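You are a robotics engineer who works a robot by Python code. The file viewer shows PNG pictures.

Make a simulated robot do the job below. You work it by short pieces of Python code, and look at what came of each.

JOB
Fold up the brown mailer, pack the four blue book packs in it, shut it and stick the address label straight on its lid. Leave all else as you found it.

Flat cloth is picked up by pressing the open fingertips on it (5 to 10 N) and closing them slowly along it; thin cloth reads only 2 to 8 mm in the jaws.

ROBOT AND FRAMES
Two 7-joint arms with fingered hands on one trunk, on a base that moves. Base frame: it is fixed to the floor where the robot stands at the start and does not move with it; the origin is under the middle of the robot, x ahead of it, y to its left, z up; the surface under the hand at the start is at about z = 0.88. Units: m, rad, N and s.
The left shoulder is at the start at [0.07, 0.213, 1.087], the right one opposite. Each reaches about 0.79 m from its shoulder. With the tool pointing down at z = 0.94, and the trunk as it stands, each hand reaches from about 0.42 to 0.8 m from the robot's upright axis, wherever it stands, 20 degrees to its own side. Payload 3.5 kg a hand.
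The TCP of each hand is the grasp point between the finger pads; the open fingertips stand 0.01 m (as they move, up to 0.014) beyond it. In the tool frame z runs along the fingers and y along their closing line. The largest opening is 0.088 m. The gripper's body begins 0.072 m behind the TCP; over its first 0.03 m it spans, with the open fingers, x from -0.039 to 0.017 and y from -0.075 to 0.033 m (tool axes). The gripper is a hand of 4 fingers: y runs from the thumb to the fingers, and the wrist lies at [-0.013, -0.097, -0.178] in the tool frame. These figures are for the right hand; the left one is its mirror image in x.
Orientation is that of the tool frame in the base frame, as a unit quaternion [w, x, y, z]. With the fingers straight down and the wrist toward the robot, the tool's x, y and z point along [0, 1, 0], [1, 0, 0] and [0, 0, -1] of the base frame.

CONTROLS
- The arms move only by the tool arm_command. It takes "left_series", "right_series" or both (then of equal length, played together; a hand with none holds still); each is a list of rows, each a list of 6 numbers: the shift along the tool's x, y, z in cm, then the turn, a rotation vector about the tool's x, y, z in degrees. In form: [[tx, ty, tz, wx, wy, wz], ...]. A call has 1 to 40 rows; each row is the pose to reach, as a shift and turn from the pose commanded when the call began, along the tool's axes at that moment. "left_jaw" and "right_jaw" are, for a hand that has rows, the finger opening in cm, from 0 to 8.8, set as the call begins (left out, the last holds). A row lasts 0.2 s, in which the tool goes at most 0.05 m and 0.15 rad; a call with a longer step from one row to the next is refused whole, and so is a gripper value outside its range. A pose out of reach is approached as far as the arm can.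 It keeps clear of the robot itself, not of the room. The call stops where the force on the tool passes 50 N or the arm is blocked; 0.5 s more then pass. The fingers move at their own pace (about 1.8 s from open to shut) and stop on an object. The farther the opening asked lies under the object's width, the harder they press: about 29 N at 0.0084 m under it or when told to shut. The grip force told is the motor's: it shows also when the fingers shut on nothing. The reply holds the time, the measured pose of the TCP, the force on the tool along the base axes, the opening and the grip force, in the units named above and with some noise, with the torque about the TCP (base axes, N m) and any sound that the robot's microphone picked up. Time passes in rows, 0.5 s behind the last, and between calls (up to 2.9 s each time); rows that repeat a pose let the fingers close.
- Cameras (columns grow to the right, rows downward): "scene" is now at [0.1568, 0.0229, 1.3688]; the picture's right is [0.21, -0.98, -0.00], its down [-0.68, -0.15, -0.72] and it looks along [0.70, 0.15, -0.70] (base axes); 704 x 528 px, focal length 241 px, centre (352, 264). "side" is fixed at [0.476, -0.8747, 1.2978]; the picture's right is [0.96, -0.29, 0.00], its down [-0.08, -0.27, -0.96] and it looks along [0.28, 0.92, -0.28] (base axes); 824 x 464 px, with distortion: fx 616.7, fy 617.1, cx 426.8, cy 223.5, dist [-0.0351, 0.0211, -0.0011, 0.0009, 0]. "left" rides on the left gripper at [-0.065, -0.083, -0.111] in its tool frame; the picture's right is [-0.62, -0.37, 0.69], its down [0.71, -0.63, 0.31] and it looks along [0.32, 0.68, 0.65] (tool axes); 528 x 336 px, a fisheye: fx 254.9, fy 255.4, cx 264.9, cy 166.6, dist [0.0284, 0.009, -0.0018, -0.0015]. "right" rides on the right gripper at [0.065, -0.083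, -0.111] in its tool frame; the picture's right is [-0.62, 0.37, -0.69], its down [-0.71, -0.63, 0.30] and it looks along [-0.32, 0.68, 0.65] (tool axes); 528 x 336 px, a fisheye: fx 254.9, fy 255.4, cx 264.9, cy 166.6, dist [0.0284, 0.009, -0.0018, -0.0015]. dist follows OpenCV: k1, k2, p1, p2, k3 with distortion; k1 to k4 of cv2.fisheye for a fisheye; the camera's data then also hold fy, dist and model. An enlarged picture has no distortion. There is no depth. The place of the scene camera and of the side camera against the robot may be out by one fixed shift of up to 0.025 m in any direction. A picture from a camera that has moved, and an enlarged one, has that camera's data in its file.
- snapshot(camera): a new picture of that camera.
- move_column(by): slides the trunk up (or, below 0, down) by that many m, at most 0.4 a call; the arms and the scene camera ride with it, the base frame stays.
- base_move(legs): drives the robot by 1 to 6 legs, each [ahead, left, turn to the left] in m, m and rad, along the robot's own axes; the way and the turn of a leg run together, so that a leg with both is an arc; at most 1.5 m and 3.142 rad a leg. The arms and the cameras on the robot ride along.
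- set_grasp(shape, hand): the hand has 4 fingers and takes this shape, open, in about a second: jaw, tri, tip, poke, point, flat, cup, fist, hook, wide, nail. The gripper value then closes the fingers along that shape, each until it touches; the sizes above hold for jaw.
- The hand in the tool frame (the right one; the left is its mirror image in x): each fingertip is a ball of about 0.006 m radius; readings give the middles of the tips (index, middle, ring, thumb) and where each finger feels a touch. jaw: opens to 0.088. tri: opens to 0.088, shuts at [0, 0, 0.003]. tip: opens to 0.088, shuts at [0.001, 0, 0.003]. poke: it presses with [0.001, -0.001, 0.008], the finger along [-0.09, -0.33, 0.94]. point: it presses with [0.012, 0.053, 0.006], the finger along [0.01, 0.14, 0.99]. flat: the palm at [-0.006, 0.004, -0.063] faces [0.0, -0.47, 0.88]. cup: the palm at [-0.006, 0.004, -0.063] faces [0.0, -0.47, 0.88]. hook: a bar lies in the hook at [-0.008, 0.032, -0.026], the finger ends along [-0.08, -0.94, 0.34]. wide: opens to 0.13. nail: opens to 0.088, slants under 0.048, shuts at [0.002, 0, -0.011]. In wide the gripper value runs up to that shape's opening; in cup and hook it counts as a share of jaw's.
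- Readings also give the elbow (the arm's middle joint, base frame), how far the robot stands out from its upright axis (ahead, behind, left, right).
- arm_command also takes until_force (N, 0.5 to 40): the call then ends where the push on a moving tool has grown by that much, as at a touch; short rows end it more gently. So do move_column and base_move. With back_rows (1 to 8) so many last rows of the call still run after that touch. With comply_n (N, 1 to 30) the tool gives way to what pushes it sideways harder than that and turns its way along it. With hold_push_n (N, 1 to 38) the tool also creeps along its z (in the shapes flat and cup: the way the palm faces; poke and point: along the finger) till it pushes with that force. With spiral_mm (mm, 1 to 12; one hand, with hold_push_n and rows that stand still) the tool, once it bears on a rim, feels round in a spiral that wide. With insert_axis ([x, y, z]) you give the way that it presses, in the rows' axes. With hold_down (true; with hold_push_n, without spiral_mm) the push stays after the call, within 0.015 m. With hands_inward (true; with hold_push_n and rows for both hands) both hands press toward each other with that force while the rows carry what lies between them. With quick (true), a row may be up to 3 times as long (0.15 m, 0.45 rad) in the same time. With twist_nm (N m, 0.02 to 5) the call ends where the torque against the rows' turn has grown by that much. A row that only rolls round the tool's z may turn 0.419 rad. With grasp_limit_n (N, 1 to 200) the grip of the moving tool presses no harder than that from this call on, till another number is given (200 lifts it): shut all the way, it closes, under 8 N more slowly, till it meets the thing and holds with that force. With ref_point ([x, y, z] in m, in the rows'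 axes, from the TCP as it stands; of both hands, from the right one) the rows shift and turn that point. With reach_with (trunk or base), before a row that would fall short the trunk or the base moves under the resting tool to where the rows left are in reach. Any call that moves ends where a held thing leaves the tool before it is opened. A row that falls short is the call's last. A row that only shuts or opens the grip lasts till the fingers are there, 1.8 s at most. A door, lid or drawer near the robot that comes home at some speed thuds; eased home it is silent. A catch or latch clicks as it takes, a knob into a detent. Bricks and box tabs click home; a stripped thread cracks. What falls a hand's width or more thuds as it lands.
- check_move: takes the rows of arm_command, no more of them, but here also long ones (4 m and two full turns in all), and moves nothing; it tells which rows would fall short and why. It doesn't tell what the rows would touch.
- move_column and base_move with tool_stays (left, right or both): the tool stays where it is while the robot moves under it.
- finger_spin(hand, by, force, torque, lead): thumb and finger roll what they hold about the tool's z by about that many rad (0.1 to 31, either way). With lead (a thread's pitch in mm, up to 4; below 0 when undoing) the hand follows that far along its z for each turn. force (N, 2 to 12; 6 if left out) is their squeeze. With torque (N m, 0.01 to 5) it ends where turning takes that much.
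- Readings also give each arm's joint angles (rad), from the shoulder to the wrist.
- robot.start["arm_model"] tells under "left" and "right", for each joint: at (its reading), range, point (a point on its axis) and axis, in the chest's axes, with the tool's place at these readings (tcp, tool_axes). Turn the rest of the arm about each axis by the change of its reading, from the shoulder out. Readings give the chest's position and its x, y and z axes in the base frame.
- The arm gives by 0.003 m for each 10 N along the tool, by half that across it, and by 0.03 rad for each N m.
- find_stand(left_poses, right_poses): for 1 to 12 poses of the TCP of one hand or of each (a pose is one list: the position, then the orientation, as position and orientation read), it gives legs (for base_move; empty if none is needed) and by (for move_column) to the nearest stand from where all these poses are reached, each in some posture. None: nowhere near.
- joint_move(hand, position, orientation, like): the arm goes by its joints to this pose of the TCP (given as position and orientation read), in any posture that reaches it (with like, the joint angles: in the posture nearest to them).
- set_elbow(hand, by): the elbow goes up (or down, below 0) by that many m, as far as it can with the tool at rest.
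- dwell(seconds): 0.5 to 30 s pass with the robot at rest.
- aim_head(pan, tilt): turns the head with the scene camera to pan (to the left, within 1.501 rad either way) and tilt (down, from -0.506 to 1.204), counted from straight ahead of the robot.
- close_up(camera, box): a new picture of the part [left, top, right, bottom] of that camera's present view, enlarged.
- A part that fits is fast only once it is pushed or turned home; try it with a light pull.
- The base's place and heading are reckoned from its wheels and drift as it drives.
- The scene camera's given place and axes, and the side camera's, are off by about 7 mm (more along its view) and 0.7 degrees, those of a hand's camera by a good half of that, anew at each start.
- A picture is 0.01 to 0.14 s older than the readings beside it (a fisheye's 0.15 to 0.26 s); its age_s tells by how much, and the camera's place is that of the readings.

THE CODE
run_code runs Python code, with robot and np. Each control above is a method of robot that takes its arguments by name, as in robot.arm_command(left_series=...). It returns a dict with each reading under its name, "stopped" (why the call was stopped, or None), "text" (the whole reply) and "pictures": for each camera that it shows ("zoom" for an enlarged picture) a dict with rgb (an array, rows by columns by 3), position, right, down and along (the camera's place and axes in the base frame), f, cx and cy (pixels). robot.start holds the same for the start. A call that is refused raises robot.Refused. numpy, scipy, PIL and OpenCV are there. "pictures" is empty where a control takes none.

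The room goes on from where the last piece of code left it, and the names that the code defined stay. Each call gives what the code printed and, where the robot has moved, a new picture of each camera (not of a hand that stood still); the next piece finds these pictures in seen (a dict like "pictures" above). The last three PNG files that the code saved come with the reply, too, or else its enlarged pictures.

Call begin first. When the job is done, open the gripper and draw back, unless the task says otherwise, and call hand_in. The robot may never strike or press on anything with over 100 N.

Request:
begin()

```text
The code runs in /workdir/runs/start0.
t: 0.0
left_position: [0.4775, 0.2983, 1.1914]
left_orientation: [-0.001, 0.707, 0.707, 0.0]
left_wrist_force: [0.3, 0.4, -0.4]
left_wrist_torque: [0.01, 0.04, 0.02]
left_grip_width: 0.0874
left_grip_force: 0.1
left_shape: jaw
left_fingertips: [[-0.0052, 0.0486, 0.0017], [0.0094, 0.0499, 0.0035], [0.024, 0.05, -0.0001], [-0.0002, -0.05, 0.0006]]
left_joint angles: [2.965, 0.663, 0.714, 1.581, 1.227, -0.562, -0.806]
left_elbow: [0.1345, 0.3811, 1.326]
right_position: [0.5217, -0.2037, 1.1915]
right_orientation: [0.0, 0.707, 0.707, -0.001]
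right_wrist_force: [-0.3, 0.2, 0.2]
right_wrist_torque: [0.01, 0.01, 0.03]
right_grip_width: 0.0875
right_grip_force: 0.0
right_shape: jaw
right_fingertips: [[0.0048, 0.0494, 0.002], [-0.0081, 0.0496, 0.0033], [-0.0227, 0.0507, 0.0], [0.0005, -0.0504, 0.001]]
right_joint angles: [2.768, 0.445, 0.881, 1.445, 1.208, -0.541, -0.644]
right_elbow: [0.1858, -0.3184, 1.3382]
trunk travel left (down, up): [-0.65, 0.19]
robot x, y, heading: [-0.0007, 0.0012, 0.002]
stands out: [0.586, 0.265, 0.459, 0.398]
chest position: [0.0032, -0.0, 1.0867]
chest axes: [[1.0, 0.0, -0.0025], [0.0, 1.0, -0.0004], [0.0025, 0.0004, 1.0]]
head pan, tilt: [0.213, 0.77]
at 0 s; pictures: scene, right, left, side
```

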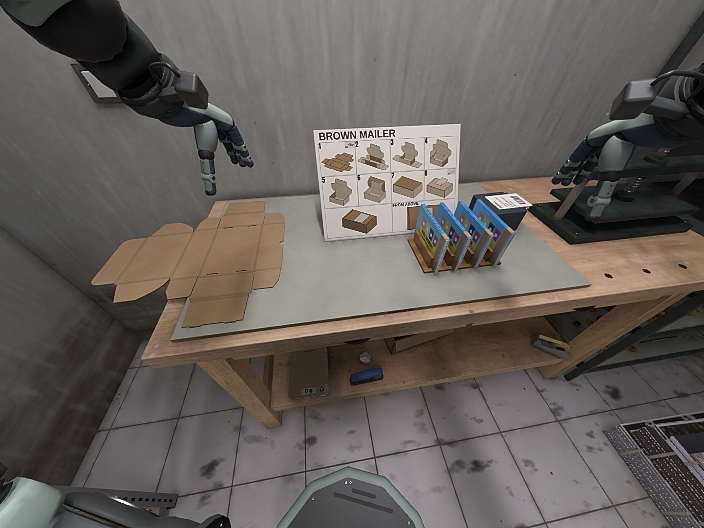

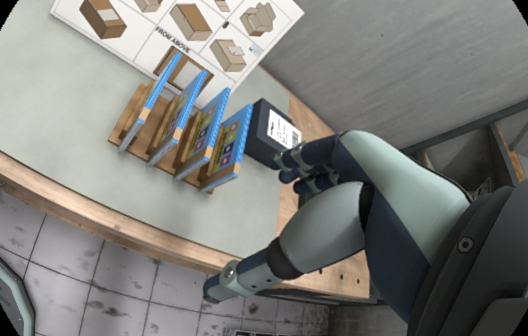

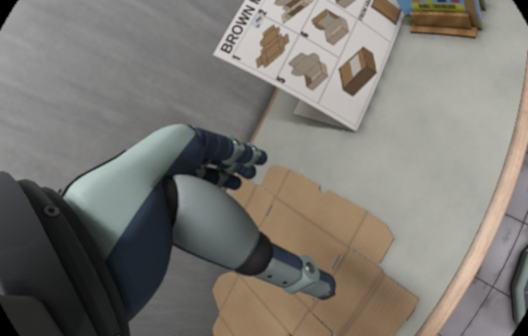

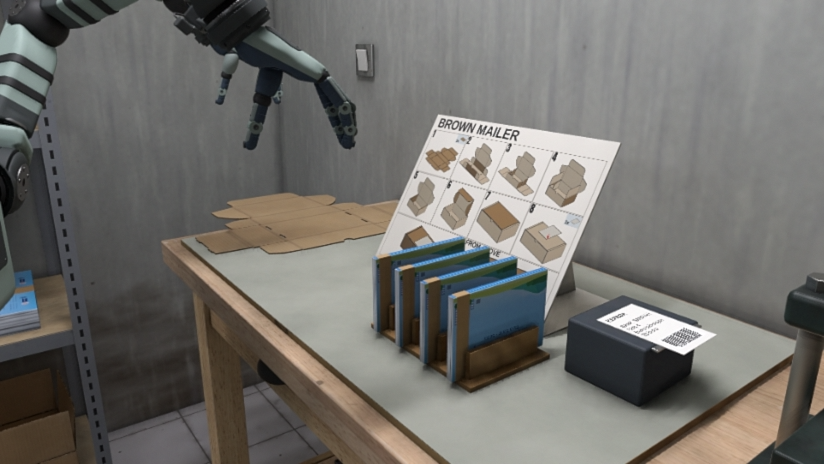

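```python
import time
print(robot.start.keys())
print(robot.start['arm_model'])
r=robot.close_up(camera='scene', box=[305,115,475,245])
print(r['text'])
r=robot.close_up(camera='scene', box=[80,185,300,350])
r=robot.close_up(camera='side', box=[370,100,640,300])
```

```text
dict_keys(['stopped', 'text', 't', 'left_position', 'left_orientation', 'left_wrist_force', 'left_wrist_torque', 'left_grip_width', 'left_grip_force', 'left_shape', 'left_fingertips', 'left_joint angles', 'left_elbow', 'right_position', 'right_orientation', 'right_wrist_force', 'right_wrist_torque', 'right_grip_width', 'right_grip_force', 'right_shape', 'right_fingertips', 'right_joint angles', 'right_elbow', 'trunk travel left (down, up)', 'robot x, y, heading', 'stands out', 'chest position', 'chest axes', 'head pan, tilt', 'pictures', 'arm_model'])
{'left': {'at': [2.96566, 0.66375, 0.71314, 1.58092, 1.22609, -0.56182, -0.80617], 'range': [[-1.15192, 2.96706], [-0.40143, 2.56563], [-2.56563, 2.56563], [0.03491, 2.51327], [-1.46608, 1.46608], [-2.00713, 2.00713], [-3.00197, 3.00197]], 'point': [[0.0673, 0.145, 0.0004], [0.0673, 0.2125, 0.0004], [0.0793, 0.267, 0.0691], [0.1309, 0.3793, 0.2371], [0.3153, 0.2813, 0.317], [0.3735, 0.3091, 0.2844], [0.4068, 0.3092, 0.2406]], 'axis': [[0.0, -1.0, -0.0004], [-0.985, -0.0001, 0.1725], [-0.1359, -0.6158, -0.7761], [0.564, 0.596, -0.5716], [0.1441, 0.6105, 0.7788], [0.5747, -0.6923, 0.4364], [-0.605, -0.0003, 0.7962]], 'slides': [False, False, False, False, False, False, False], 'tcp': [0.4711, 0.2966, 0.1069], 'tool_axes': [[-0.0002, 1.0, 0.0002], [1.0, 0.0002, 0.004], [0.004, 0.0002, -1.0]]}, 'right': {'at': [2.76879, 0.44541, 0.88226, 1.44478, 1.2069, -0.54088, -0.6442], 'range': [[-1.15192, 2.96706], [-0.40143, 2.56563], [-2.56563, 2.56563], [0.03491, 2.51327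], [-1.46608, 1.46608], [-2.00713, 2.00713], [-3.00197, 3.00197]], 'point': [[0.0673, -0.1458, 0.0003], [0.0673, -0.2133, 0.0002], [0.0962, -0.2515, 0.0747], [0.1843, -0.3204, 0.2508], [0.3569, -0.1941, 0.3157], [0.4181, -0.2165, 0.2843], [0.4513, -0.2164, 0.2405]], 'axis': [[0.0, -1.0, -0.0004], [0.9322, 0.0001, -0.3619], [0.3266, -0.4311, 0.8411], [-0.6207, 0.5733, 0.5349], [-0.2345, 0.5152, -0.8243], [-0.4783, -0.7994, -0.3636], [0.6048, 0.0004, -0.7963]], 'slides': [False, False, False, False, False, False, False], 'tcp': [0.5156, -0.2038, 0.1069], 'tool_axes': [[0.0, 1.0, 0.0005], [1.0, 0.0, 0.0038], [0.0038, 0.0005, -1.0]]}}
4.06 times; it has an f, cx and cy of its own
at 0 s; pictures: 002_zoom.png, 003_zoom.png, 004_zoom.png
```

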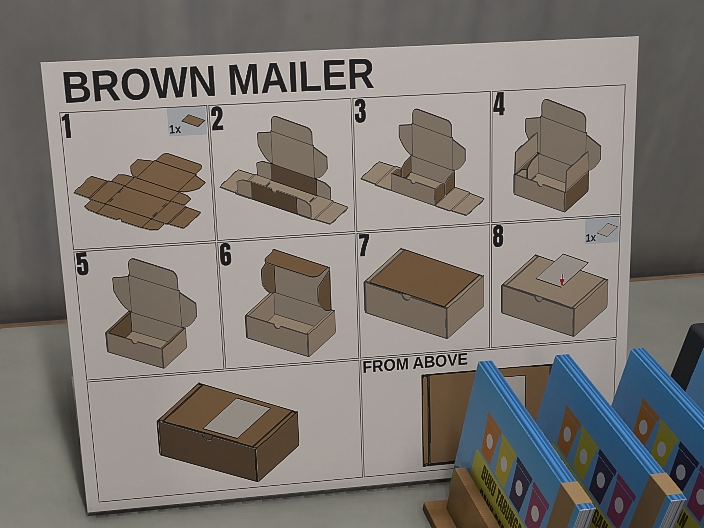

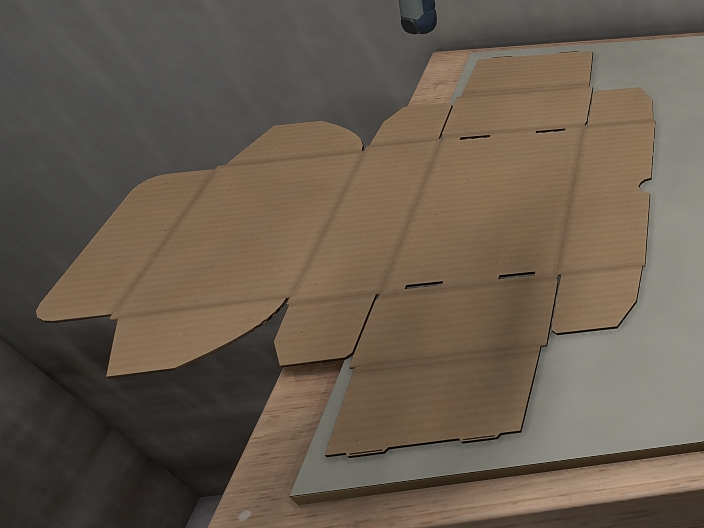

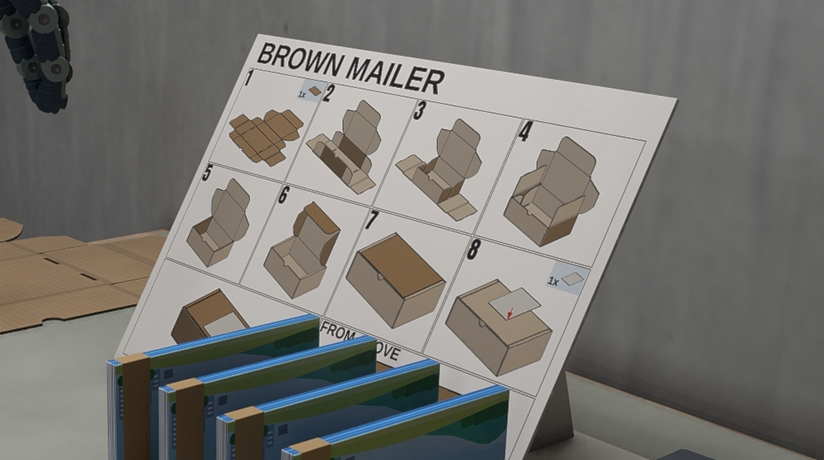

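```python
r=robot.close_up(camera='scene', box=[315,135,395,180])
r=robot.close_up(camera='scene', box=[385,130,465,175])
r=robot.close_up(camera='scene', box=[318,168,398,213])
```

```text
at 0 s; pictures: 005_zoom.png, 006_zoom.png, 007_zoom.png
```

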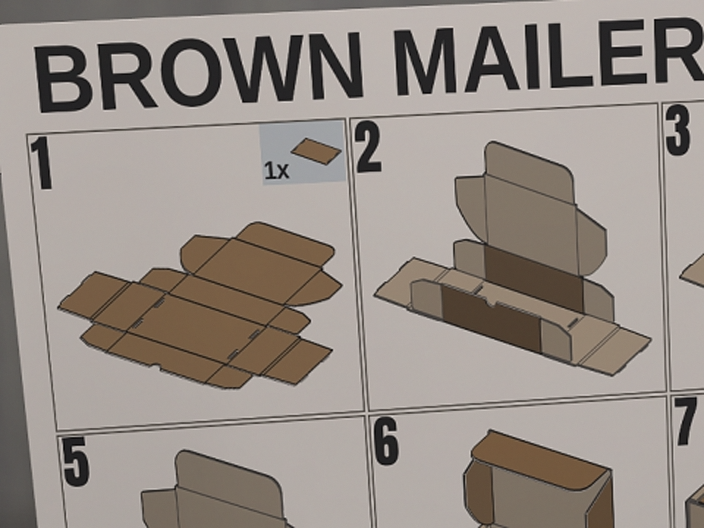

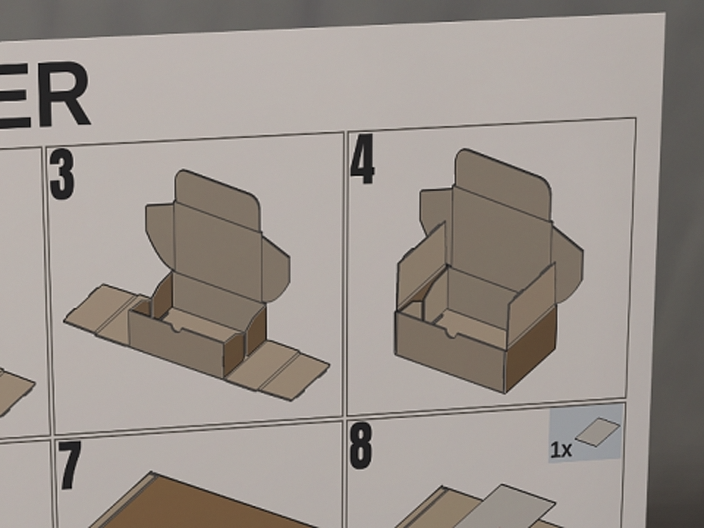

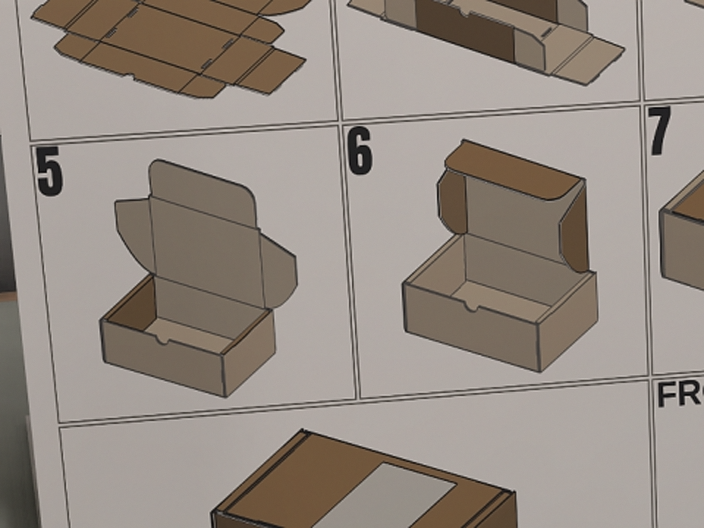

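```python
r=robot.close_up(camera='scene', box=[385,163,465,208])
r=robot.close_up(camera='scene', box=[395,180,545,290])
r=robot.close_up(camera='side', box=[540,270,740,420])
```

```text
at 0 s; pictures: 008_zoom.png, 009_zoom.png, 010_zoom.png
```

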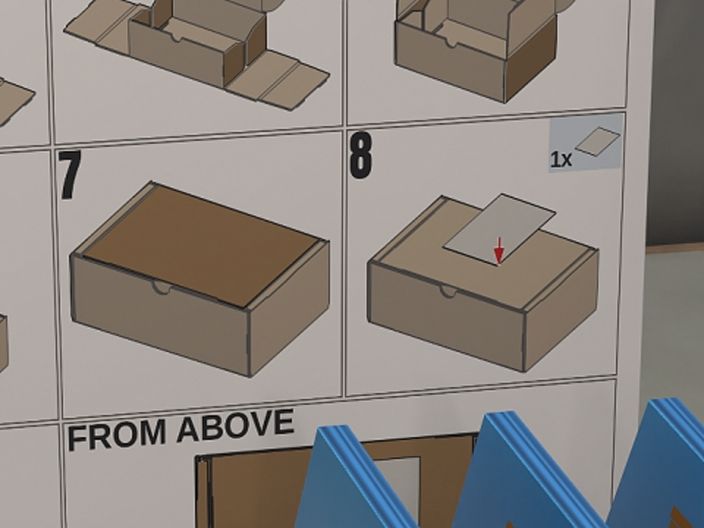

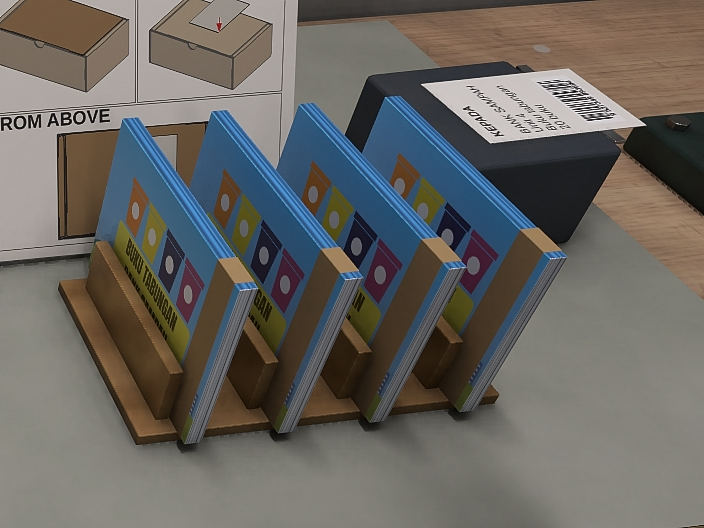

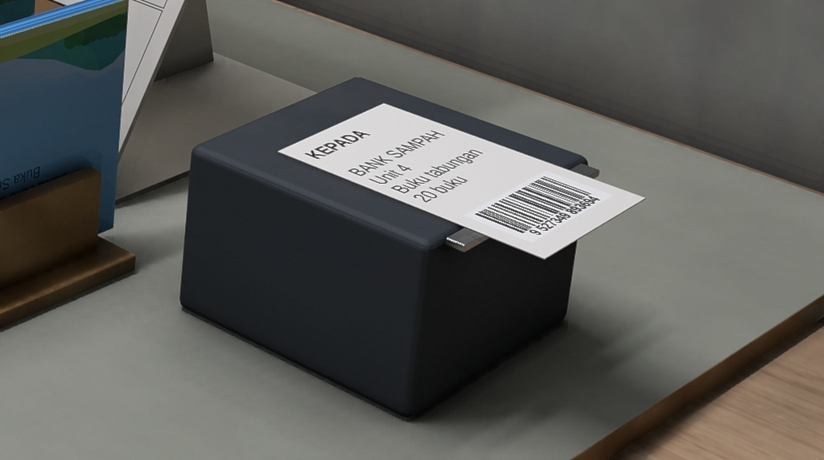

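```python
import cv2, os
from PIL import Image, ImageDraw
from scipy.spatial.transform import Rotation as Rot
np.set_printoptions(precision=4, suppress=True, linewidth=160)
print(os.getcwd(), os.listdir('.'))
P=robot.start['pictures']
for k,v in P.items():
    print(k,{a:(b if a!='rgb' else b.shape) for a,b in v.items()})

def camR(p): return np.array([p['right'],p['down'],p['along']],float)
def proj(p,X):
    X=np.atleast_2d(np.array(X,float))
    c=(X-np.array(p['position']))@camR(p).T
    fx=p['f']; fy=p.get('fy',fx)
    m=p.get('model',None); d=p.get('dist',None)
    if d is not None and m and 'fish' in m:
        r=np.hypot(c[:,0],c[:,1]); th=np.arctan2(r,c[:,2])
        td=th*(1+d[0]*th**2+d[1]*th**4+d[2]*th**6+d[3]*th**8)
        s=td/np.maximum(r,1e-9)
        return np.c_[p['cx']+fx*c[:,0]*s,p['cy']+fy*c[:,1]*s]
    z=np.where(c[:,2]>1e-6,c[:,2],1e-6)
    x=c[:,0]/z; y=c[:,1]/z
    if d is not None and len(d)>=4:
        r2=x*x+y*y; k3=d[4] if len(d)>4 else 0
        k=1+d[0]*r2+d[1]*r2**2+k3*r2**3
        x,y=x*k+2*d[2]*x*y+d[3]*(r2+2*x*x), y*k+d[2]*(r2+2*y*y)+2*d[3]*x*y
    return np.c_[p['cx']+fx*x,p['cy']+fy*y]
def ray(p,u,v):
    fx=p['f']; fy=p.get('fy',fx); m=p.get('model',None); d=p.get('dist',None)
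    x=(u-p['cx'])/fx; y=(v-p['cy'])/fy
    if d is not None and m and 'fish' in m:
        td=np.hypot(x,y); th=td
        for _ in range(20): th=td/(1+d[0]*th**2+d[1]*th**4+d[2]*th**6+d[3]*th**8)
        c=np.array([x/max(td,1e-9)*np.sin(th),y/max(td,1e-9)*np.sin(th),np.cos(th)])
    else:
        if d is not None and len(d)>=4:
            K=np.array([[fx,0,p['cx']],[0,fy,p['cy']],[0,0,1.]])
            x,y=cv2.undistortPoints(np.array([[[u,v]]],float),K,np.array(d,float))[0,0]
        c=np.array([x,y,1.])
    w=camR(p).T@c
    return np.array(p['position'],float), w/np.linalg.norm(w)
def onz(p,u,v,z):
    o,d=ray(p,u,v); return o+d*(z-o[2])/d[2]
def tri(*obs):
    A=np.zeros((3,3)); b=np.zeros(3); rs=[]
    for p,u,v in obs:
        o,d=ray(p,u,v); M=np.eye(3)-np.outer(d,d); A+=M; b+=M@o; rs.append((o,M))
    X=np.linalg.solve(A,b)
    return X,[float(np.linalg.norm(M@(X-o))) for o,M in rs]
def ortho(p,z,x0,x1,y0,y1,s=2000,grid=0.05,name=None):
    # top view: up = +x, left = +y
    H=int((x1-x0)*s); W=int((y1-y0)*s)
    xs=x1-(np.arange(H)+.5)/s; ys=y1-(np.arange(W)+.5)/s
    X,Y=np.meshgrid(xs,ys,indexing='ij')
    uv=proj(p,np.c_[X.ravel(),Y.ravel(),np.full(X.size,z)]).astype(np.float32)
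    im=cv2.remap(np.ascontiguousarray(p['rgb']),uv[:,0].reshape(H,W),uv[:,1].reshape(H,W),cv2.INTER_CUBIC)
    if grid:
        for x in np.arange(np.ceil(x0/grid)*grid,x1,grid):
            r=int((x1-x)*s); cv2.putText(im,'%.2f'%x,(2,r-2),0,0.4,(255,255,0),1)
            for y in np.arange(np.ceil(y0/grid)*grid,y1,grid):
                c=int((y1-y)*s); cv2.drawMarker(im,(c,r),(0,255,255),cv2.MARKER_CROSS,7,1)
        for y in np.arange(np.ceil(y0/grid)*grid,y1,grid):
            c=int((y1-y)*s); cv2.putText(im,'%.2f'%y,(c+2,12),0,0.4,(255,255,0),1)
    if name: Image.fromarray(im).save(name)
    return im
z1=robot.close_up(camera='scene', box=[80,185,300,350])['pictures']['zoom']
print({a:(b if a!='rgb' else b.shape) for a,b in z1.items()})
ortho(z1,0.883,0.35,0.95,0.2,0.9,s=1500,name='o1.png');
ortho(P['scene'],0.88,0.25,1.1,-0.5,0.9,s=900,grid=0.1,name='o2.png');
```

```text
/workdir/runs/start0 ['now.json', '.link', '.new', '.mark', '.shown', 'printed.txt', 'pics']
scene {'position': array([0.1568, 0.0229, 1.3688]), 'right': array([ 0.2116, -0.9773, -0.0001]), 'down': array([-0.682 , -0.1476, -0.7163]), 'along': array([ 0.7   ,  0.1517, -0.6978]), 'f': 240.6, 'cx': 352.0, 'cy': 264.0, 'age_s': 0.032, 'rgb': (528, 704, 3)}
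right {'position': array([ 0.4384, -0.1369,  1.3009]), 'right': array([ 0.3688, -0.6207,  0.692 ]), 'down': array([-0.6306, -0.7139, -0.3043]), 'along': array([ 0.6829, -0.3242, -0.6547]), 'f': 254.9, 'cx': 264.9, 'cy': 166.6, 'fy': 255.4, 'dist': array([ 0.0284,  0.009 , -0.0018, -0.0015]), 'model': 'fisheye', 'age_s': 0.226, 'rgb': (336, 528, 3)}
left {'position': array([0.3941, 0.2319, 1.303 ]), 'right': array([-0.3694, -0.6197, -0.6925]), 'down': array([-0.6299,  0.7148, -0.3037]), 'along': array([ 0.6832,  0.3239, -0.6544]), 'f': 254.9, 'cx': 264.9, 'cy': 166.6, 'fy': 255.4, 'dist': array([ 0.0284,  0.009 , -0.0018, -0.0015]), 'model': 'fisheye', 'age_s': 0.194, 'rgb': (336, 528, 3)}
side {'position': array([ 0.476 , -0.8747,  1.2978]), 'right': array([ 0.9572, -0.2895,  0.    ]), 'down': array([-0.0823, -0.2722, -0.9587]), 'along': array([ 0.2776,  0.9176, -0.2844]), 'f': 616.7, 'cx': 426.8, 'cy': 223.5, 'fy': 617.1, 'dist': array([-0.0351,  0.0211, -0.0011,  0.0009,  0.    ]), 'model': 'radial', 'age_s': 0.043, 'rgb': (464, 824, 3)}
{'position': array([0.1568, 0.0229, 1.3688]), 'right': array([ 0.2116, -0.9773, -0.0001]), 'down': array([-0.682 , -0.1476, -0.7163]), 'along': array([ 0.7   ,  0.1517, -0.6978]), 'f': 769.8, 'cx': 870.4, 'cy': 252.8, 'age_s': 0.032, 'rgb': (528, 704, 3)}
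at 0 s; pictures: o1.png, o2.png
```

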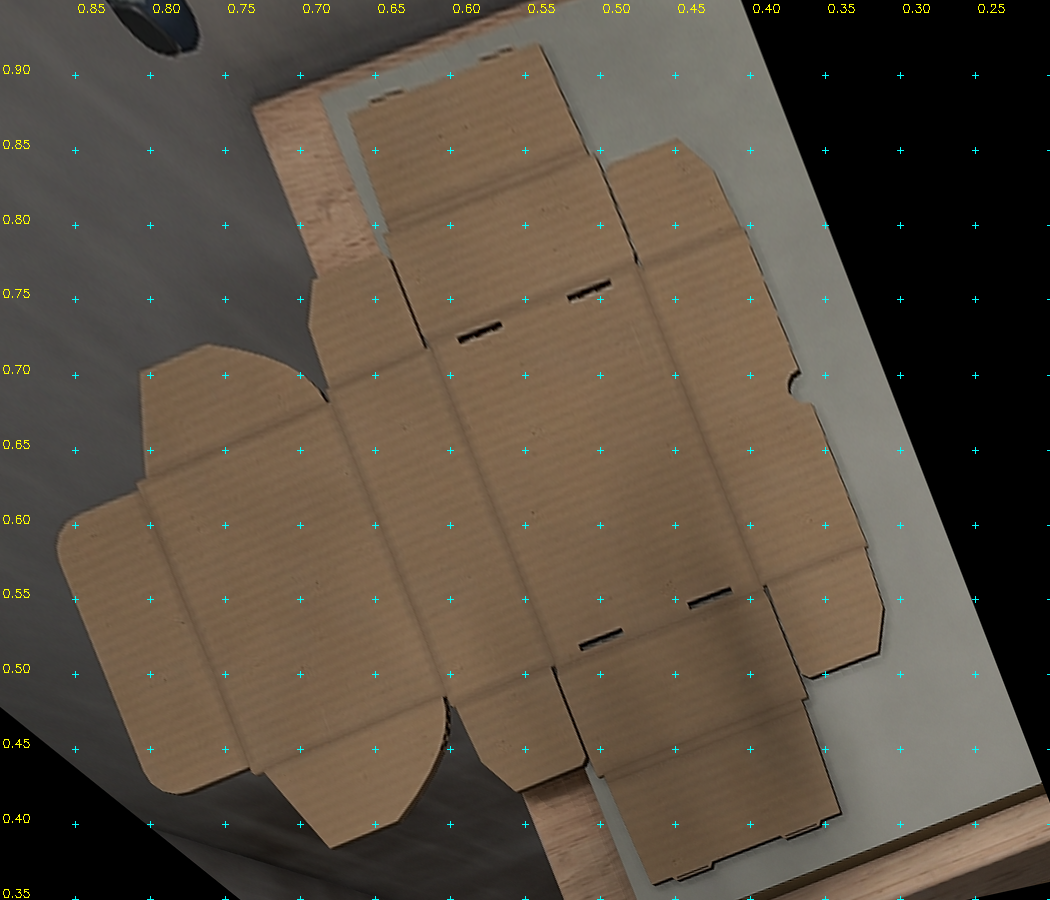

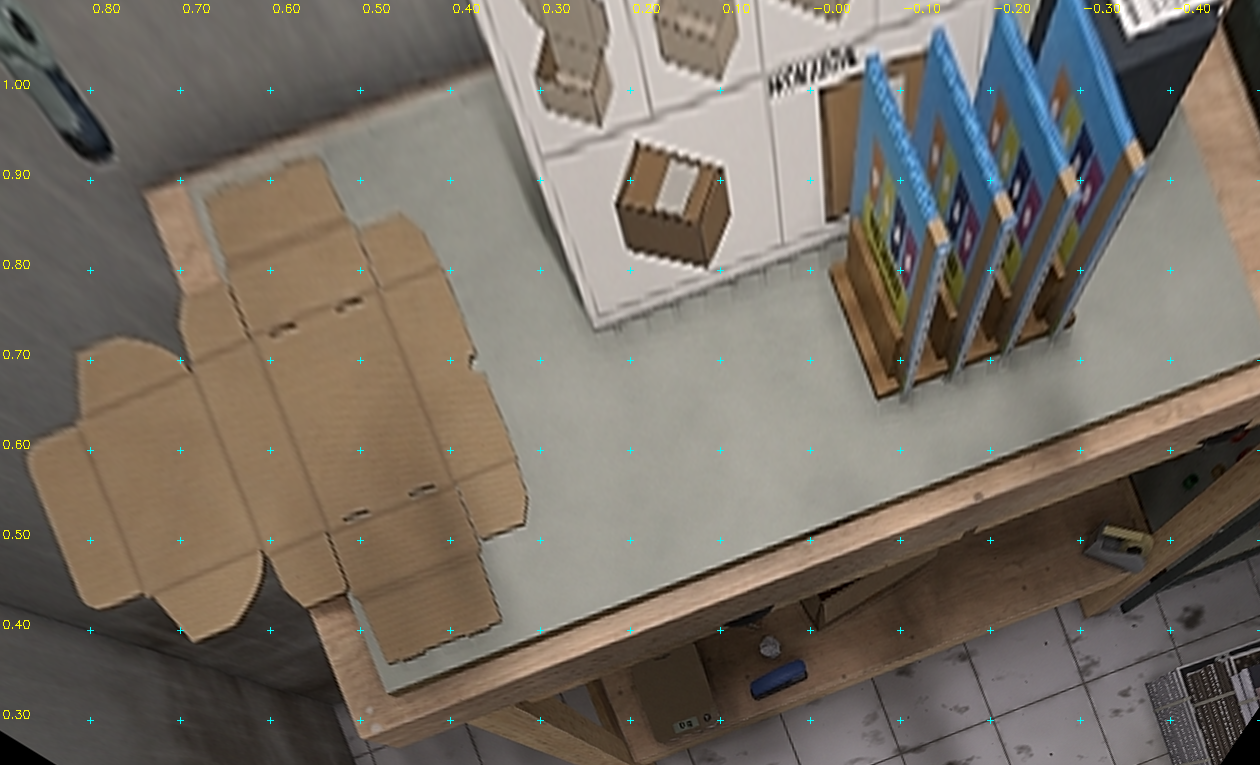

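```python
def save(p,name): Image.fromarray(p['rgb']).save(name)
r=robot.aim_head(pan=1.2,tilt=0.7); print(r['text']); sL=r['pictures']['scene']; save(sL,'a.png')
r=robot.aim_head(pan=-1.0,tilt=0.7); sR=r['pictures']['scene']; save(sR,'b.png')
r=robot.aim_head(pan=0.75,tilt=0.65); 
```

```text
t: 1.7
left_position: [0.4778, 0.2986, 1.1917]
left_orientation: [0.0, 0.707, 0.707, -0.001]
left_wrist_force: [0.2, -0.4, -0.9]
left_wrist_torque: [0.0, 0.01, 0.01]
left_grip_width: 0.0874
left_grip_force: 0.0
left_shape: jaw
left_fingertips: [[-0.0052, 0.0486, 0.0017], [0.0094, 0.0499, 0.0035], [0.024, 0.05, -0.0001], [-0.0002, -0.05, 0.0006]]
left_joint angles: [2.964, 0.661, 0.712, 1.576, 1.227, -0.564, -0.808]
left_elbow: [0.1362, 0.3776, 1.323]
right_position: [0.5214, -0.2035, 1.1915]
right_orientation: [0.0, 0.707, 0.707, -0.001]
right_wrist_force: [0.4, -0.1, 0.2]
right_wrist_torque: [0.0, -0.01, -0.01]
right_grip_width: 0.0875
right_grip_force: 0.0
right_shape: jaw
right_fingertips: [[0.0048, 0.0494, 0.002], [-0.0081, 0.0496, 0.0033], [-0.0227, 0.0507, 0.0], [0.0005, -0.0504, 0.001]]
right_joint angles: [2.77, 0.445, 0.881, 1.445, 1.208, -0.543, -0.644]
right_elbow: [0.1858, -0.3184, 1.3382]
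trunk travel left (down, up): [-0.65, 0.19]
robot x, y, heading: [-0.0007, 0.0012, 0.002]
stands out: [0.585, 0.265, 0.458, 0.397]
chest position: [0.0032, 0.0001, 1.0867]
chest axes: [[1.0, 0.0, -0.0025], [0.0, 1.0, -0.0004], [0.0025, 0.0004, 1.0]]
head pan, tilt: [1.203, 0.7]
Traceback (most recent call last):
  File "code5", line 3, in <module>
    r=robot.aim_head(pan=1.2,tilt=0.7); print(r['text']); sL=r['pictures']['scene']; save(sL,'a.png')
                                                             ~~~~~~~~~~~~~^^^^^^^^^
KeyError: 'scene'
at 2 s; pictures: scene, side
```

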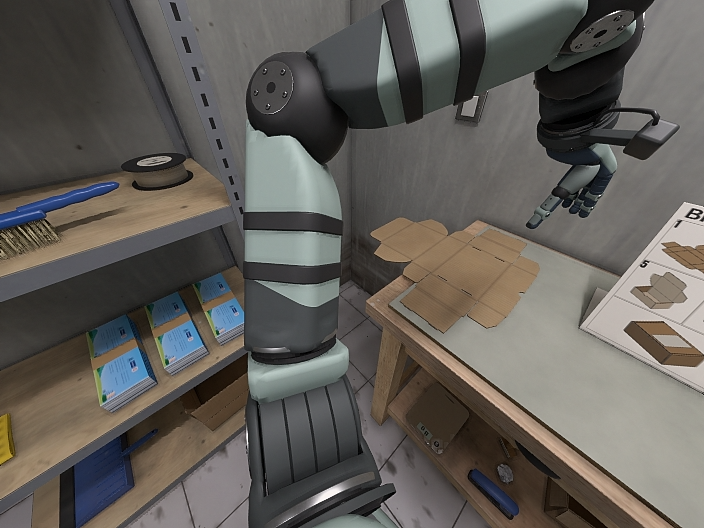

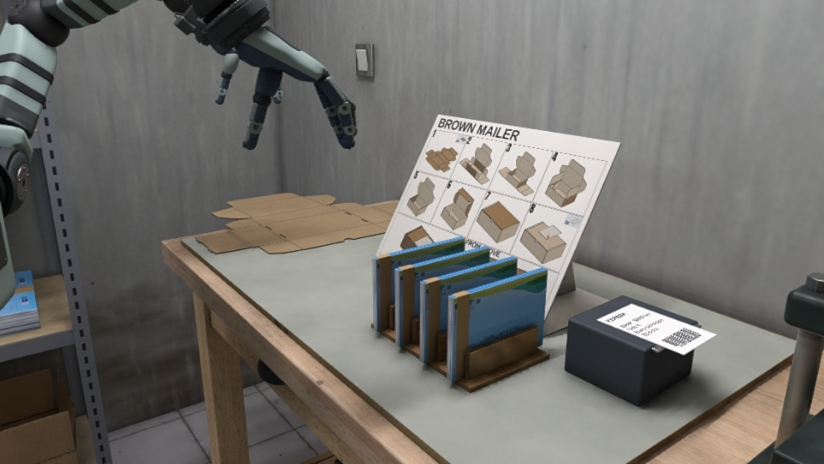

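```python
sL=robot.snapshot(camera='scene')['pictures']['scene']
robot.aim_head(pan=1.5,tilt=0.3); sL2=robot.snapshot(camera='scene')['pictures']['scene']; save(sL2,'a.png')
robot.aim_head(pan=-1.1,tilt=0.7); sR=robot.snapshot(camera='scene')['pictures']['scene']; save(sR,'b.png')
robot.aim_head(pan=0.7,tilt=0.7); sM=robot.snapshot(camera='scene')['pictures']['scene']
ortho(sL,0.0,-0.6,1.3,0.0,1.8,s=450,grid=0.2,name='c.png');
print({a:b for a,b in sL.items() if a!='rgb'})
```

```text
{'position': array([0.0931, 0.1035, 1.3765]), 'right': array([ 0.9329, -0.3602, -0.0021]), 'down': array([-0.234 , -0.6014, -0.7639]), 'along': array([ 0.2739,  0.7131, -0.6453]), 'f': 240.6, 'cx': 352.0, 'cy': 264.0, 'age_s': 0.029}
at 8 s; pictures: scene, side, a.png, b.png, c.png
```

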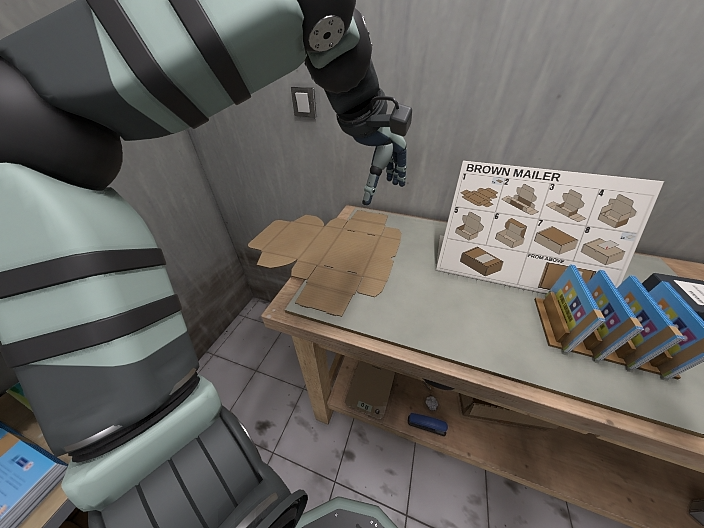

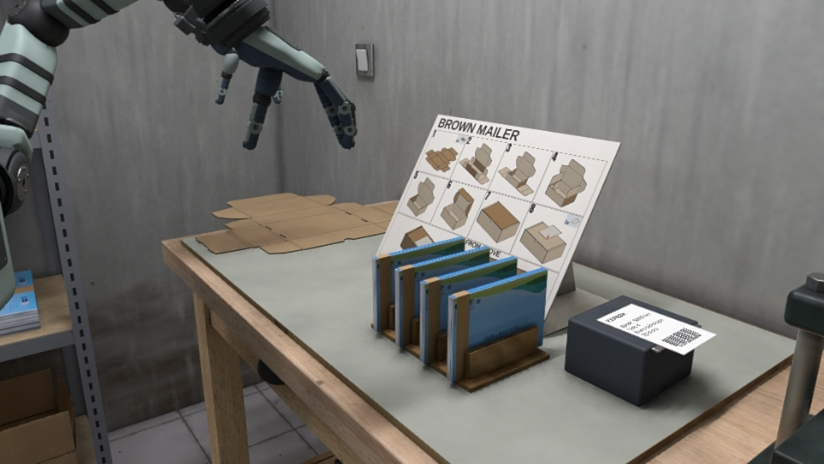

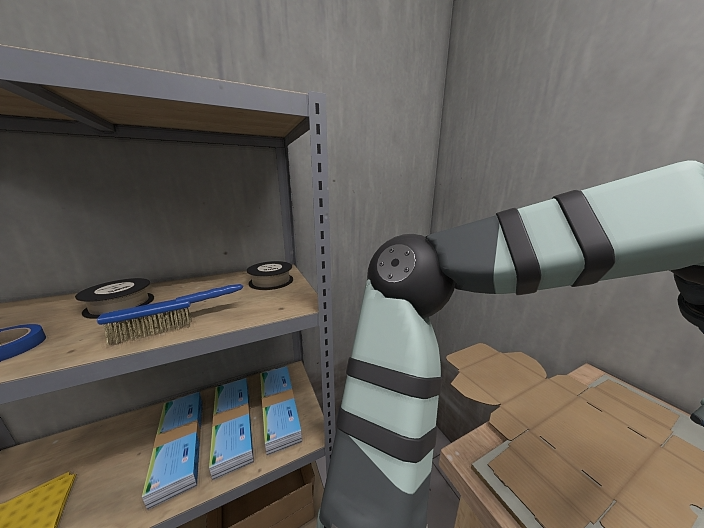

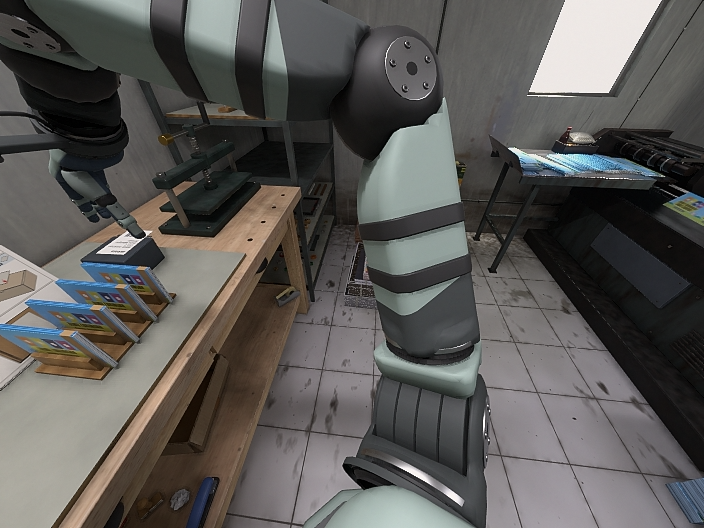

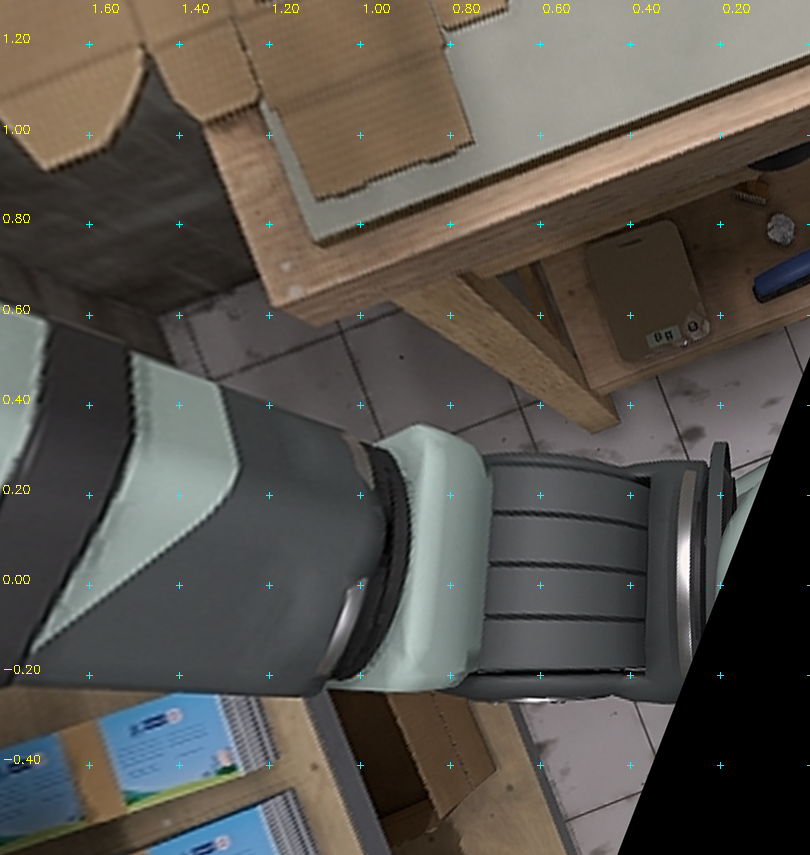

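```python
A0=np.radians(20.85)
U=np.array([np.cos(A0),np.sin(A0),0]); V=np.array([-np.sin(A0),np.cos(A0),0]); Z=np.array([0,0,1.])
RT=np.c_[U,V,Z]
def T(X): return np.array(X,float)@RT      # base -> table
def Bf(X): return np.array(X,float)@RT.T   # table -> base
sd=P['side']; s0=P['scene']
# shelf upright: intersect vertical planes
def vint(a,b):
    o1,d1=ray(*a); o2,d2=ray(*b)
    t=np.linalg.solve(np.c_[d1[:2],-d2[:2]],(o2-o1)[:2]); return o1+t[0]*d1
print('upright',T(vint((sL2,326,300),(sd,75,300))))
print('mat corner',[ (T(x),e) for x,e in [tri((s0,172,339),(sd,181,239))]])
print('table corner',[ (T(x),e) for x,e in [tri((s0,141,360),(sd,162,241))]])
print('label corner',[ (T(x),e) for x,e in [tri((s0,532,205),(sd,684,355))]])
for n,(u,v) in dict(matNL=(172,339),matNR=(591,285),cardL=(326,240),rackNL=(424,273),rackNR=(501,263),rackFL=(407,240)).items(): print(n,T(onz(s0,u,v,0.88)))
for n,(c,r) in dict(bFF=(637,262),bFB=(427,345),bNB=(553,667),bNF=(765,585),wallF=(745,225),lidhinge=(328,395),lidfront=(140,483),nearend=(748,848),farend=(445,78)).items():
    print(n,T([0.95-r/1500,0.9-c/1500,0.883]))
print('base front',T(onz(s0,352,467,0.3)),T(onz(s0,352,467,0.2)))
```

```text
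upright [0.2999 0.6919 1.1219]
mat corner [(array([0.4724, 0.3096, 0.8943]), [0.004853233718124771, 0.004853233718124762])]
table corner [(array([0.4446, 0.367 , 0.879 ]), [0.007624006671177166, 0.007624006671177091])]
label corner [(array([ 0.7227, -0.6848,  0.9753]), [0.004781579677130832, 0.004781579677130852])]
matNL [0.476  0.3185 0.88  ]
matNR [ 0.4753 -0.7288  0.88  ]
cardL [ 0.7737 -0.043   0.88  ]
rackNL [ 0.5847 -0.3038  0.88  ]
rackNR [ 0.5894 -0.5409  0.88  ]
rackFL [ 0.7342 -0.3027  0.88  ]
bFF [0.8937 0.1682 0.883 ]
bFB [0.8919 0.3188 0.883 ]
bNB [0.6614 0.3167 0.883 ]
bNF [0.6621 0.1651 0.883 ]
wallF [0.8912 0.0922 0.883 ]
lidhinge [0.8842 0.3923 0.883 ]
lidfront [0.874  0.5303 0.883 ]
nearend [0.5023 0.2381 0.883 ]
farend [1.0539 0.2442 0.883 ]
base front [ 0.2582 -0.05    0.3   ] [ 0.2679 -0.0514  0.2   ]
at 8 s; pictures: none, as the robot has not moved
```

```python
r=robot.base_move(legs=[[0,0,A0-0.002],[0.10,0.15,0]])
print(r['text'])
r=robot.aim_head(pan=0.1,tilt=0.75)
```

```text
t: 11.1
left_position: [0.3769, 0.6318, 1.1908]
left_orientation: [0.0, 0.566, 0.824, -0.002]
left_wrist_force: [0.2, 0.3, 0.5]
left_wrist_torque: [0.02, 0.03, 0.03]
left_grip_width: 0.0874
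left_grip_force: 0.0
left_shape: jaw
left_fingertips: [[-0.0052, 0.0486, 0.0017], [0.0094, 0.0499, 0.0035], [0.024, 0.05, -0.0001], [-0.0002, -0.05, 0.0006]]
left_joint angles: [2.967, 0.663, 0.712, 1.581, 1.227, -0.564, -0.806]
left_elbow: [0.0292, 0.5849, 1.3228]
right_position: [0.5984, 0.18, 1.1922]
right_orientation: [0.0, 0.566, 0.824, -0.001]
right_wrist_force: [0.0, 0.7, 0.0]
right_wrist_torque: [-0.03, -0.01, 0.02]
right_grip_width: 0.0875
right_grip_force: 0.0
right_shape: jaw
right_fingertips: [[0.0048, 0.0494, 0.002], [-0.0081, 0.0496, 0.0033], [-0.0227, 0.0507, 0.0], [0.0005, -0.0504, 0.001]]
right_joint angles: [2.77, 0.445, 0.881, 1.445, 1.208, -0.543, -0.644]
right_elbow: [0.3287, -0.0492, 1.3361]
trunk travel left (down, up): [-0.65, 0.19]
robot x, y, heading: [0.0388, 0.1845, 0.369]
stands out: [0.585, 0.265, 0.459, 0.397]
chest position: [0.042, 0.182, 1.087]
chest axes: [[0.9332, 0.3592, -0.0027], [-0.3592, 0.9333, -0.0006], [0.0023, 0.0015, 1.0]]
head pan, tilt: [0.7, 0.702]
at 12 s; pictures: scene, right, left, side
```

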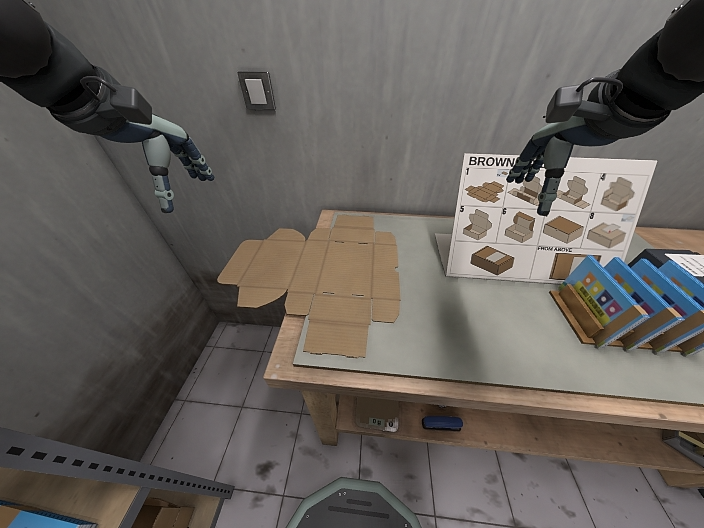

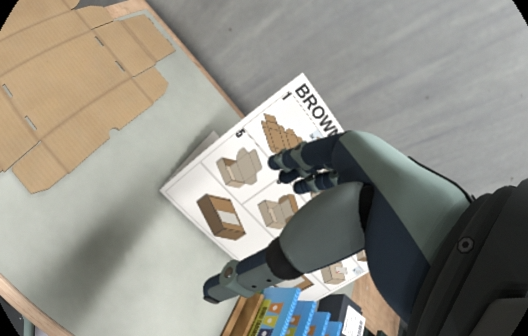

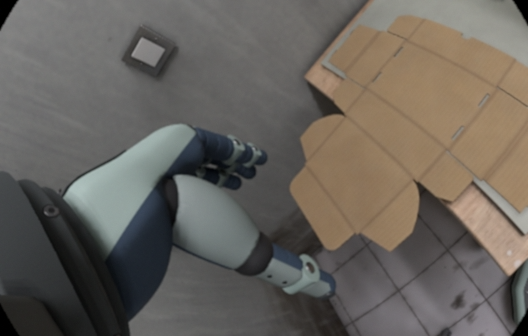

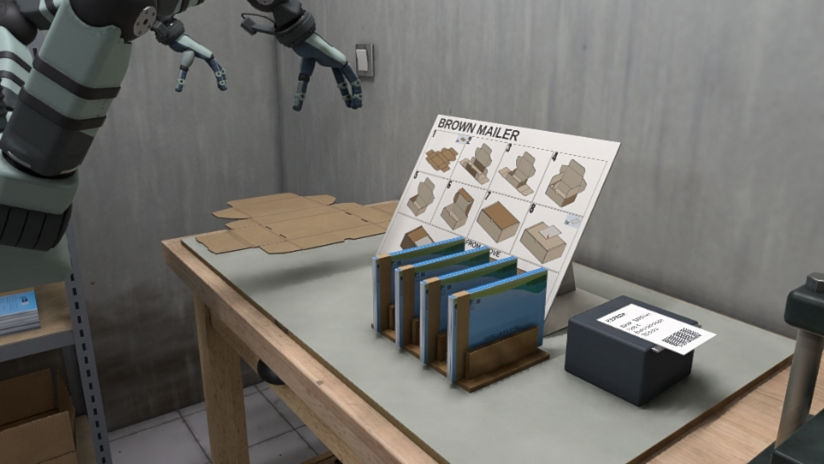

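```python
S=r
def q2R(q): return Rot.from_quat([q[1],q[2],q[3],q[0]]).as_matrix()
def R2q(R):
    q=Rot.from_matrix(R).as_quat(); return [float(q[3]),float(q[0]),float(q[1]),float(q[2])]
def pose(h,s=None):
    s=s or S
    return T(s[h+'_position']), RT.T@q2R(s[h+'_orientation'])
def tips(h,s=None):
    p,R=pose(h,s); return np.array((s or S)[h+'_fingertips'])@R.T+p
def rot(ax,deg):
    a={'u':[1,0,0],'v':[0,1,0],'z':[0,0,1]}.get(ax,ax) if isinstance(ax,str) else ax
    a=np.array(a,float); return Rot.from_rotvec(a/np.linalg.norm(a)*np.radians(deg)).as_matrix()
RD=np.array([[0,1,0],[1,0,0],[0,0,-1.]])
def ori(yaw=0,pitch=0,roll=0):
    # yaw about z (+ = tool y turns to the left); pitch + = fingers point more forward (away from wrist side); roll about own forward axis (+ = fingers point to the left)
    return rot('z',yaw)@rot('u',roll)@rot('v',-pitch)@RD
def pT(p):
    q=dict(p)
    for k in('position','right','down','along'): q[k]=T(p[k])
    return q
KEYS0=set(robot.start.keys())
def rep(s=None,hs=('left','right')):
    s=s or S
    out=['t=%.1f stopped=%s'%(s['t'],s['stopped'])]
    for h in hs:
        p,R=pose(h,s)
        out.append('%s p=%s y=%s z=%s F=%s w=%.4f g=%.1f'%(h[0].upper(),p,R[:,1].round(2),R[:,2].round(2),T(s[h+'_wrist_force']).round(1),s[h+'_grip_width'],s[h+'_grip_force']))
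    ex={k:v for k,v in s.items() if k not in KEYS0}
    if ex: out.append(str(ex))
    known=tuple(k+':' for k in s.keys())
    tx=[l for l in s['text'].split('\n') if not l.startswith(known)]
    if tx: out.append(' | '.join(tx))
    print('\n'.join(out))
def interp(p0,R0,wps,step,astep):
    out=[]
    for p,R in wps:
        p=np.array(p,float); R=R0 if R is None else R
        rv=Rot.from_matrix(R0.T@R).as_rotvec()
        n=max(1,int(np.ceil(max(np.linalg.norm(p-p0)/step,np.linalg.norm(rv)/astep)-1e-6)))
        for i in range(1,n+1): out.append((p0+(p-p0)*i/n,R0@Rot.from_rotvec(rv*i/n).as_matrix()))
        p0,R0=p,R
    return out
def torows(h,ps):
    p0,R0=pose(h)
    return [[float(x) for x in np.r_[R0.T@(p-p0)*100,np.degrees(Rot.from_matrix(R0.T@R).as_rotvec())]] for p,R in ps]
def cmd(**kw):
    global S
    S=robot.arm_command(**kw); return S
def move(h,wps,step=0.03,astep=0.12,jaw=None,hold=0,quiet=False,**kw):
    if isinstance(wps,tuple): wps=[wps]
    ps=interp(*pose(h),wps,step,astep); ps+= [ps[-1]]*hold
    while ps:
        k=dict(kw); k[h+'_series']=torows(h,ps[:40]); ps=ps[40:]
        if jaw is not None: k[h+'_jaw']=jaw*100
        cmd(**k)
        if S['stopped']: break
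    if not quiet: rep(hs=(h,))
    return S
def move2(wl,wr,step=0.03,astep=0.12,jl=None,jr=None,hold=0,quiet=False,**kw):
    if isinstance(wl,tuple): wl=[wl]
    if isinstance(wr,tuple): wr=[wr]
    a=[];b=[]; cl=pose('left'); cr=pose('right')
    for l,rr in zip(wl,wr):
        l=(np.array(l[0],float),cl[1] if l[1] is None else l[1]); rr=(np.array(rr[0],float),cr[1] if rr[1] is None else rr[1])
        n=max(len(interp(*cl,[l],step,astep)),len(interp(*cr,[rr],step,astep)))
        for c,t,o in((cl,l,a),(cr,rr,b)):
            rv=Rot.from_matrix(c[1].T@t[1]).as_rotvec()
            for i in range(1,n+1): o.append((c[0]+(t[0]-c[0])*i/n,c[1]@Rot.from_rotvec(rv*i/n).as_matrix()))
        cl,cr=l,rr
    a+=[a[-1]]*hold; b+=[b[-1]]*hold
    while a:
        k=dict(kw,left_series=torows('left',a[:40]),right_series=torows('right',b[:40])); a=a[40:]; b=b[40:]
        if jl is not None: k['left_jaw']=jl*100
        if jr is not None: k['right_jaw']=jr*100
        cmd(**k)
        if S['stopped']: break
    if not quiet: rep()
    return S
def chk(h,wps):
    if isinstance(wps,tuple): wps=[wps]
    wps=[(np.array(p,float),pose(h)[1] if R is None else R) for p,R in wps]
    return robot.check_move(**{h+'_series':torows(h,wps)})['text']
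def shape(h,s):
    global S
    S=robot.set_grasp(shape=s,hand=h); return S
def head(pan,tilt):
    global S
    S=robot.aim_head(pan=pan,tilt=tilt); return S
def snap(c): return pT(robot.snapshot(camera=c)['pictures'][c])
def zoom(c,box): return pT(robot.close_up(camera=c,box=[int(b) for b in box])['pictures']['zoom'])
def zoomat(c,X,half=60,p=None):
    p=p or snap(c); u,v=proj(p,X)[0]; H,W=p['rgb'].shape[:2]; hh=half*H/W
    u=np.clip(u,half,W-half); v=np.clip(v,hh,H-hh)
    return zoom(c,[u-half,v-hh,u+half,v+hh])
def mark(p,Xs,name=None,col=(255,0,0),im=None):
    im=np.ascontiguousarray(p['rgb']).copy() if im is None else im
    for u,v in proj(p,Xs): cv2.drawMarker(im,(int(round(u)),int(round(v))),col,cv2.MARKER_CROSS,9,1)
    if name: Image.fromarray(im).save(name)
    return im
def tile(ims,name,cols=2,w=None):
    ims=[i['rgb'] if isinstance(i,dict) else i for i in ims]
    w=w or max(i.shape[1] for i in ims)
    ims=[cv2.resize(i,(w,int(i.shape[0]*w/i.shape[1])),interpolation=cv2.INTER_AREA) for i in ims]
    h=max(i.shape[0] for i in ims); rows=(len(ims)+cols-1)//cols
    o=np.zeros((h*rows,w*cols,3),np.uint8)
    for k,i in enumerate(ims): o[(k//cols)*h:(k//cols)*h+i.shape[0],(k%cols)*w:(k%cols+1)*w]=i
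    Image.fromarray(o).save(name)
rep()
print(chk('right',([0.60,0.0,1.05],ori())))
move('right',([0.60,0.0,1.05],ori()))
ims=[]
for sh in ['jaw','point','poke','flat','nail','hook']:
    shape('right',sh); print(sh,S['right_fingertips'],S['right_grip_width'],pose('right')[0])
    z=zoomat('side',pose('right')[0]+[-0.02,0,0.06],half=130); ims.append(mark(z,np.r_[tips('right'),[pose('right')[0]]]))
tile(ims,'a.png',cols=2,w=700)
```

```text
t=12.5 stopped=None
L p=[0.577  0.4558 1.1909] y=[ 1.  0. -0.] z=[-0. -0. -1.] F=[-0.  -0.4 -0.5] w=0.0874 g=0.1
R p=[ 0.6231 -0.0451  1.1923] y=[ 1.  0. -0.] z=[-0.  0. -1.] F=[-0.3  0.7 -0.4] w=0.0875 g=0.1
every row is in reach
right fingertips at the last pose, as now bent (base frame): [[0.604, 0.235, 1.047], [0.61, 0.223, 1.046], [0.615, 0.209, 1.049], [0.513, 0.195, 1.048]]
t=14.7 stopped=None
R p=[ 0.5996 -0.0012  1.0477] y=[ 1.  0. -0.] z=[-0. -0. -1.] F=[-0.2  0.1  0.9] w=0.0875 g=0.1
{"right joints allow a turn about the tool's z of": [1.396, -4.189]}
jaw [[0.0048, 0.0494, 0.002], [-0.0081, 0.0496, 0.0033], [-0.0227, 0.0507, 0.0], [0.0005, -0.0504, 0.001]] 0.0875 [ 0.5996 -0.0013  1.048 ]
point [[0.0106, 0.0544, -0.0012], [-0.0084, -0.0051, -0.0462], [-0.0218, -0.0093, -0.0465], [0.0165, 0.0291, -0.0222]] 0.0 [ 0.5995 -0.0013  1.048 ]
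poke [[0.0004, 0.0036, 0.0041], [-0.0082, -0.0034, -0.0372], [-0.0219, -0.0055, -0.0438], [0.0113, 0.001, -0.0322]] 0.0 [ 0.5995 -0.0013  1.048 ]
flat [[0.0081, 0.076, -0.0141], [-0.0091, 0.0839, -0.0098], [-0.0264, 0.0755, -0.0132], [0.0355, 0.046, -0.039]] 0.0804 [ 0.5996 -0.0012  1.0479]
nail [[0.0001, 0.0463, 0.0024], [-0.0085, -0.0028, -0.037], [-0.0207, -0.0055, -0.0411], [0.0078, -0.0426, 0.0042]] 0.0798 [ 0.5995 -0.0013  1.048 ]
hook [[0.0075, 0.0294, -0.012], [-0.0087, 0.0333, -0.0072], [-0.0237, 0.0262, -0.0123], [0.041, 0.0412, -0.0349]] 0.0401 [ 0.5996 -0.0013  1.048 ]
at 23 s; pictures: scene, right, side, a.png
```

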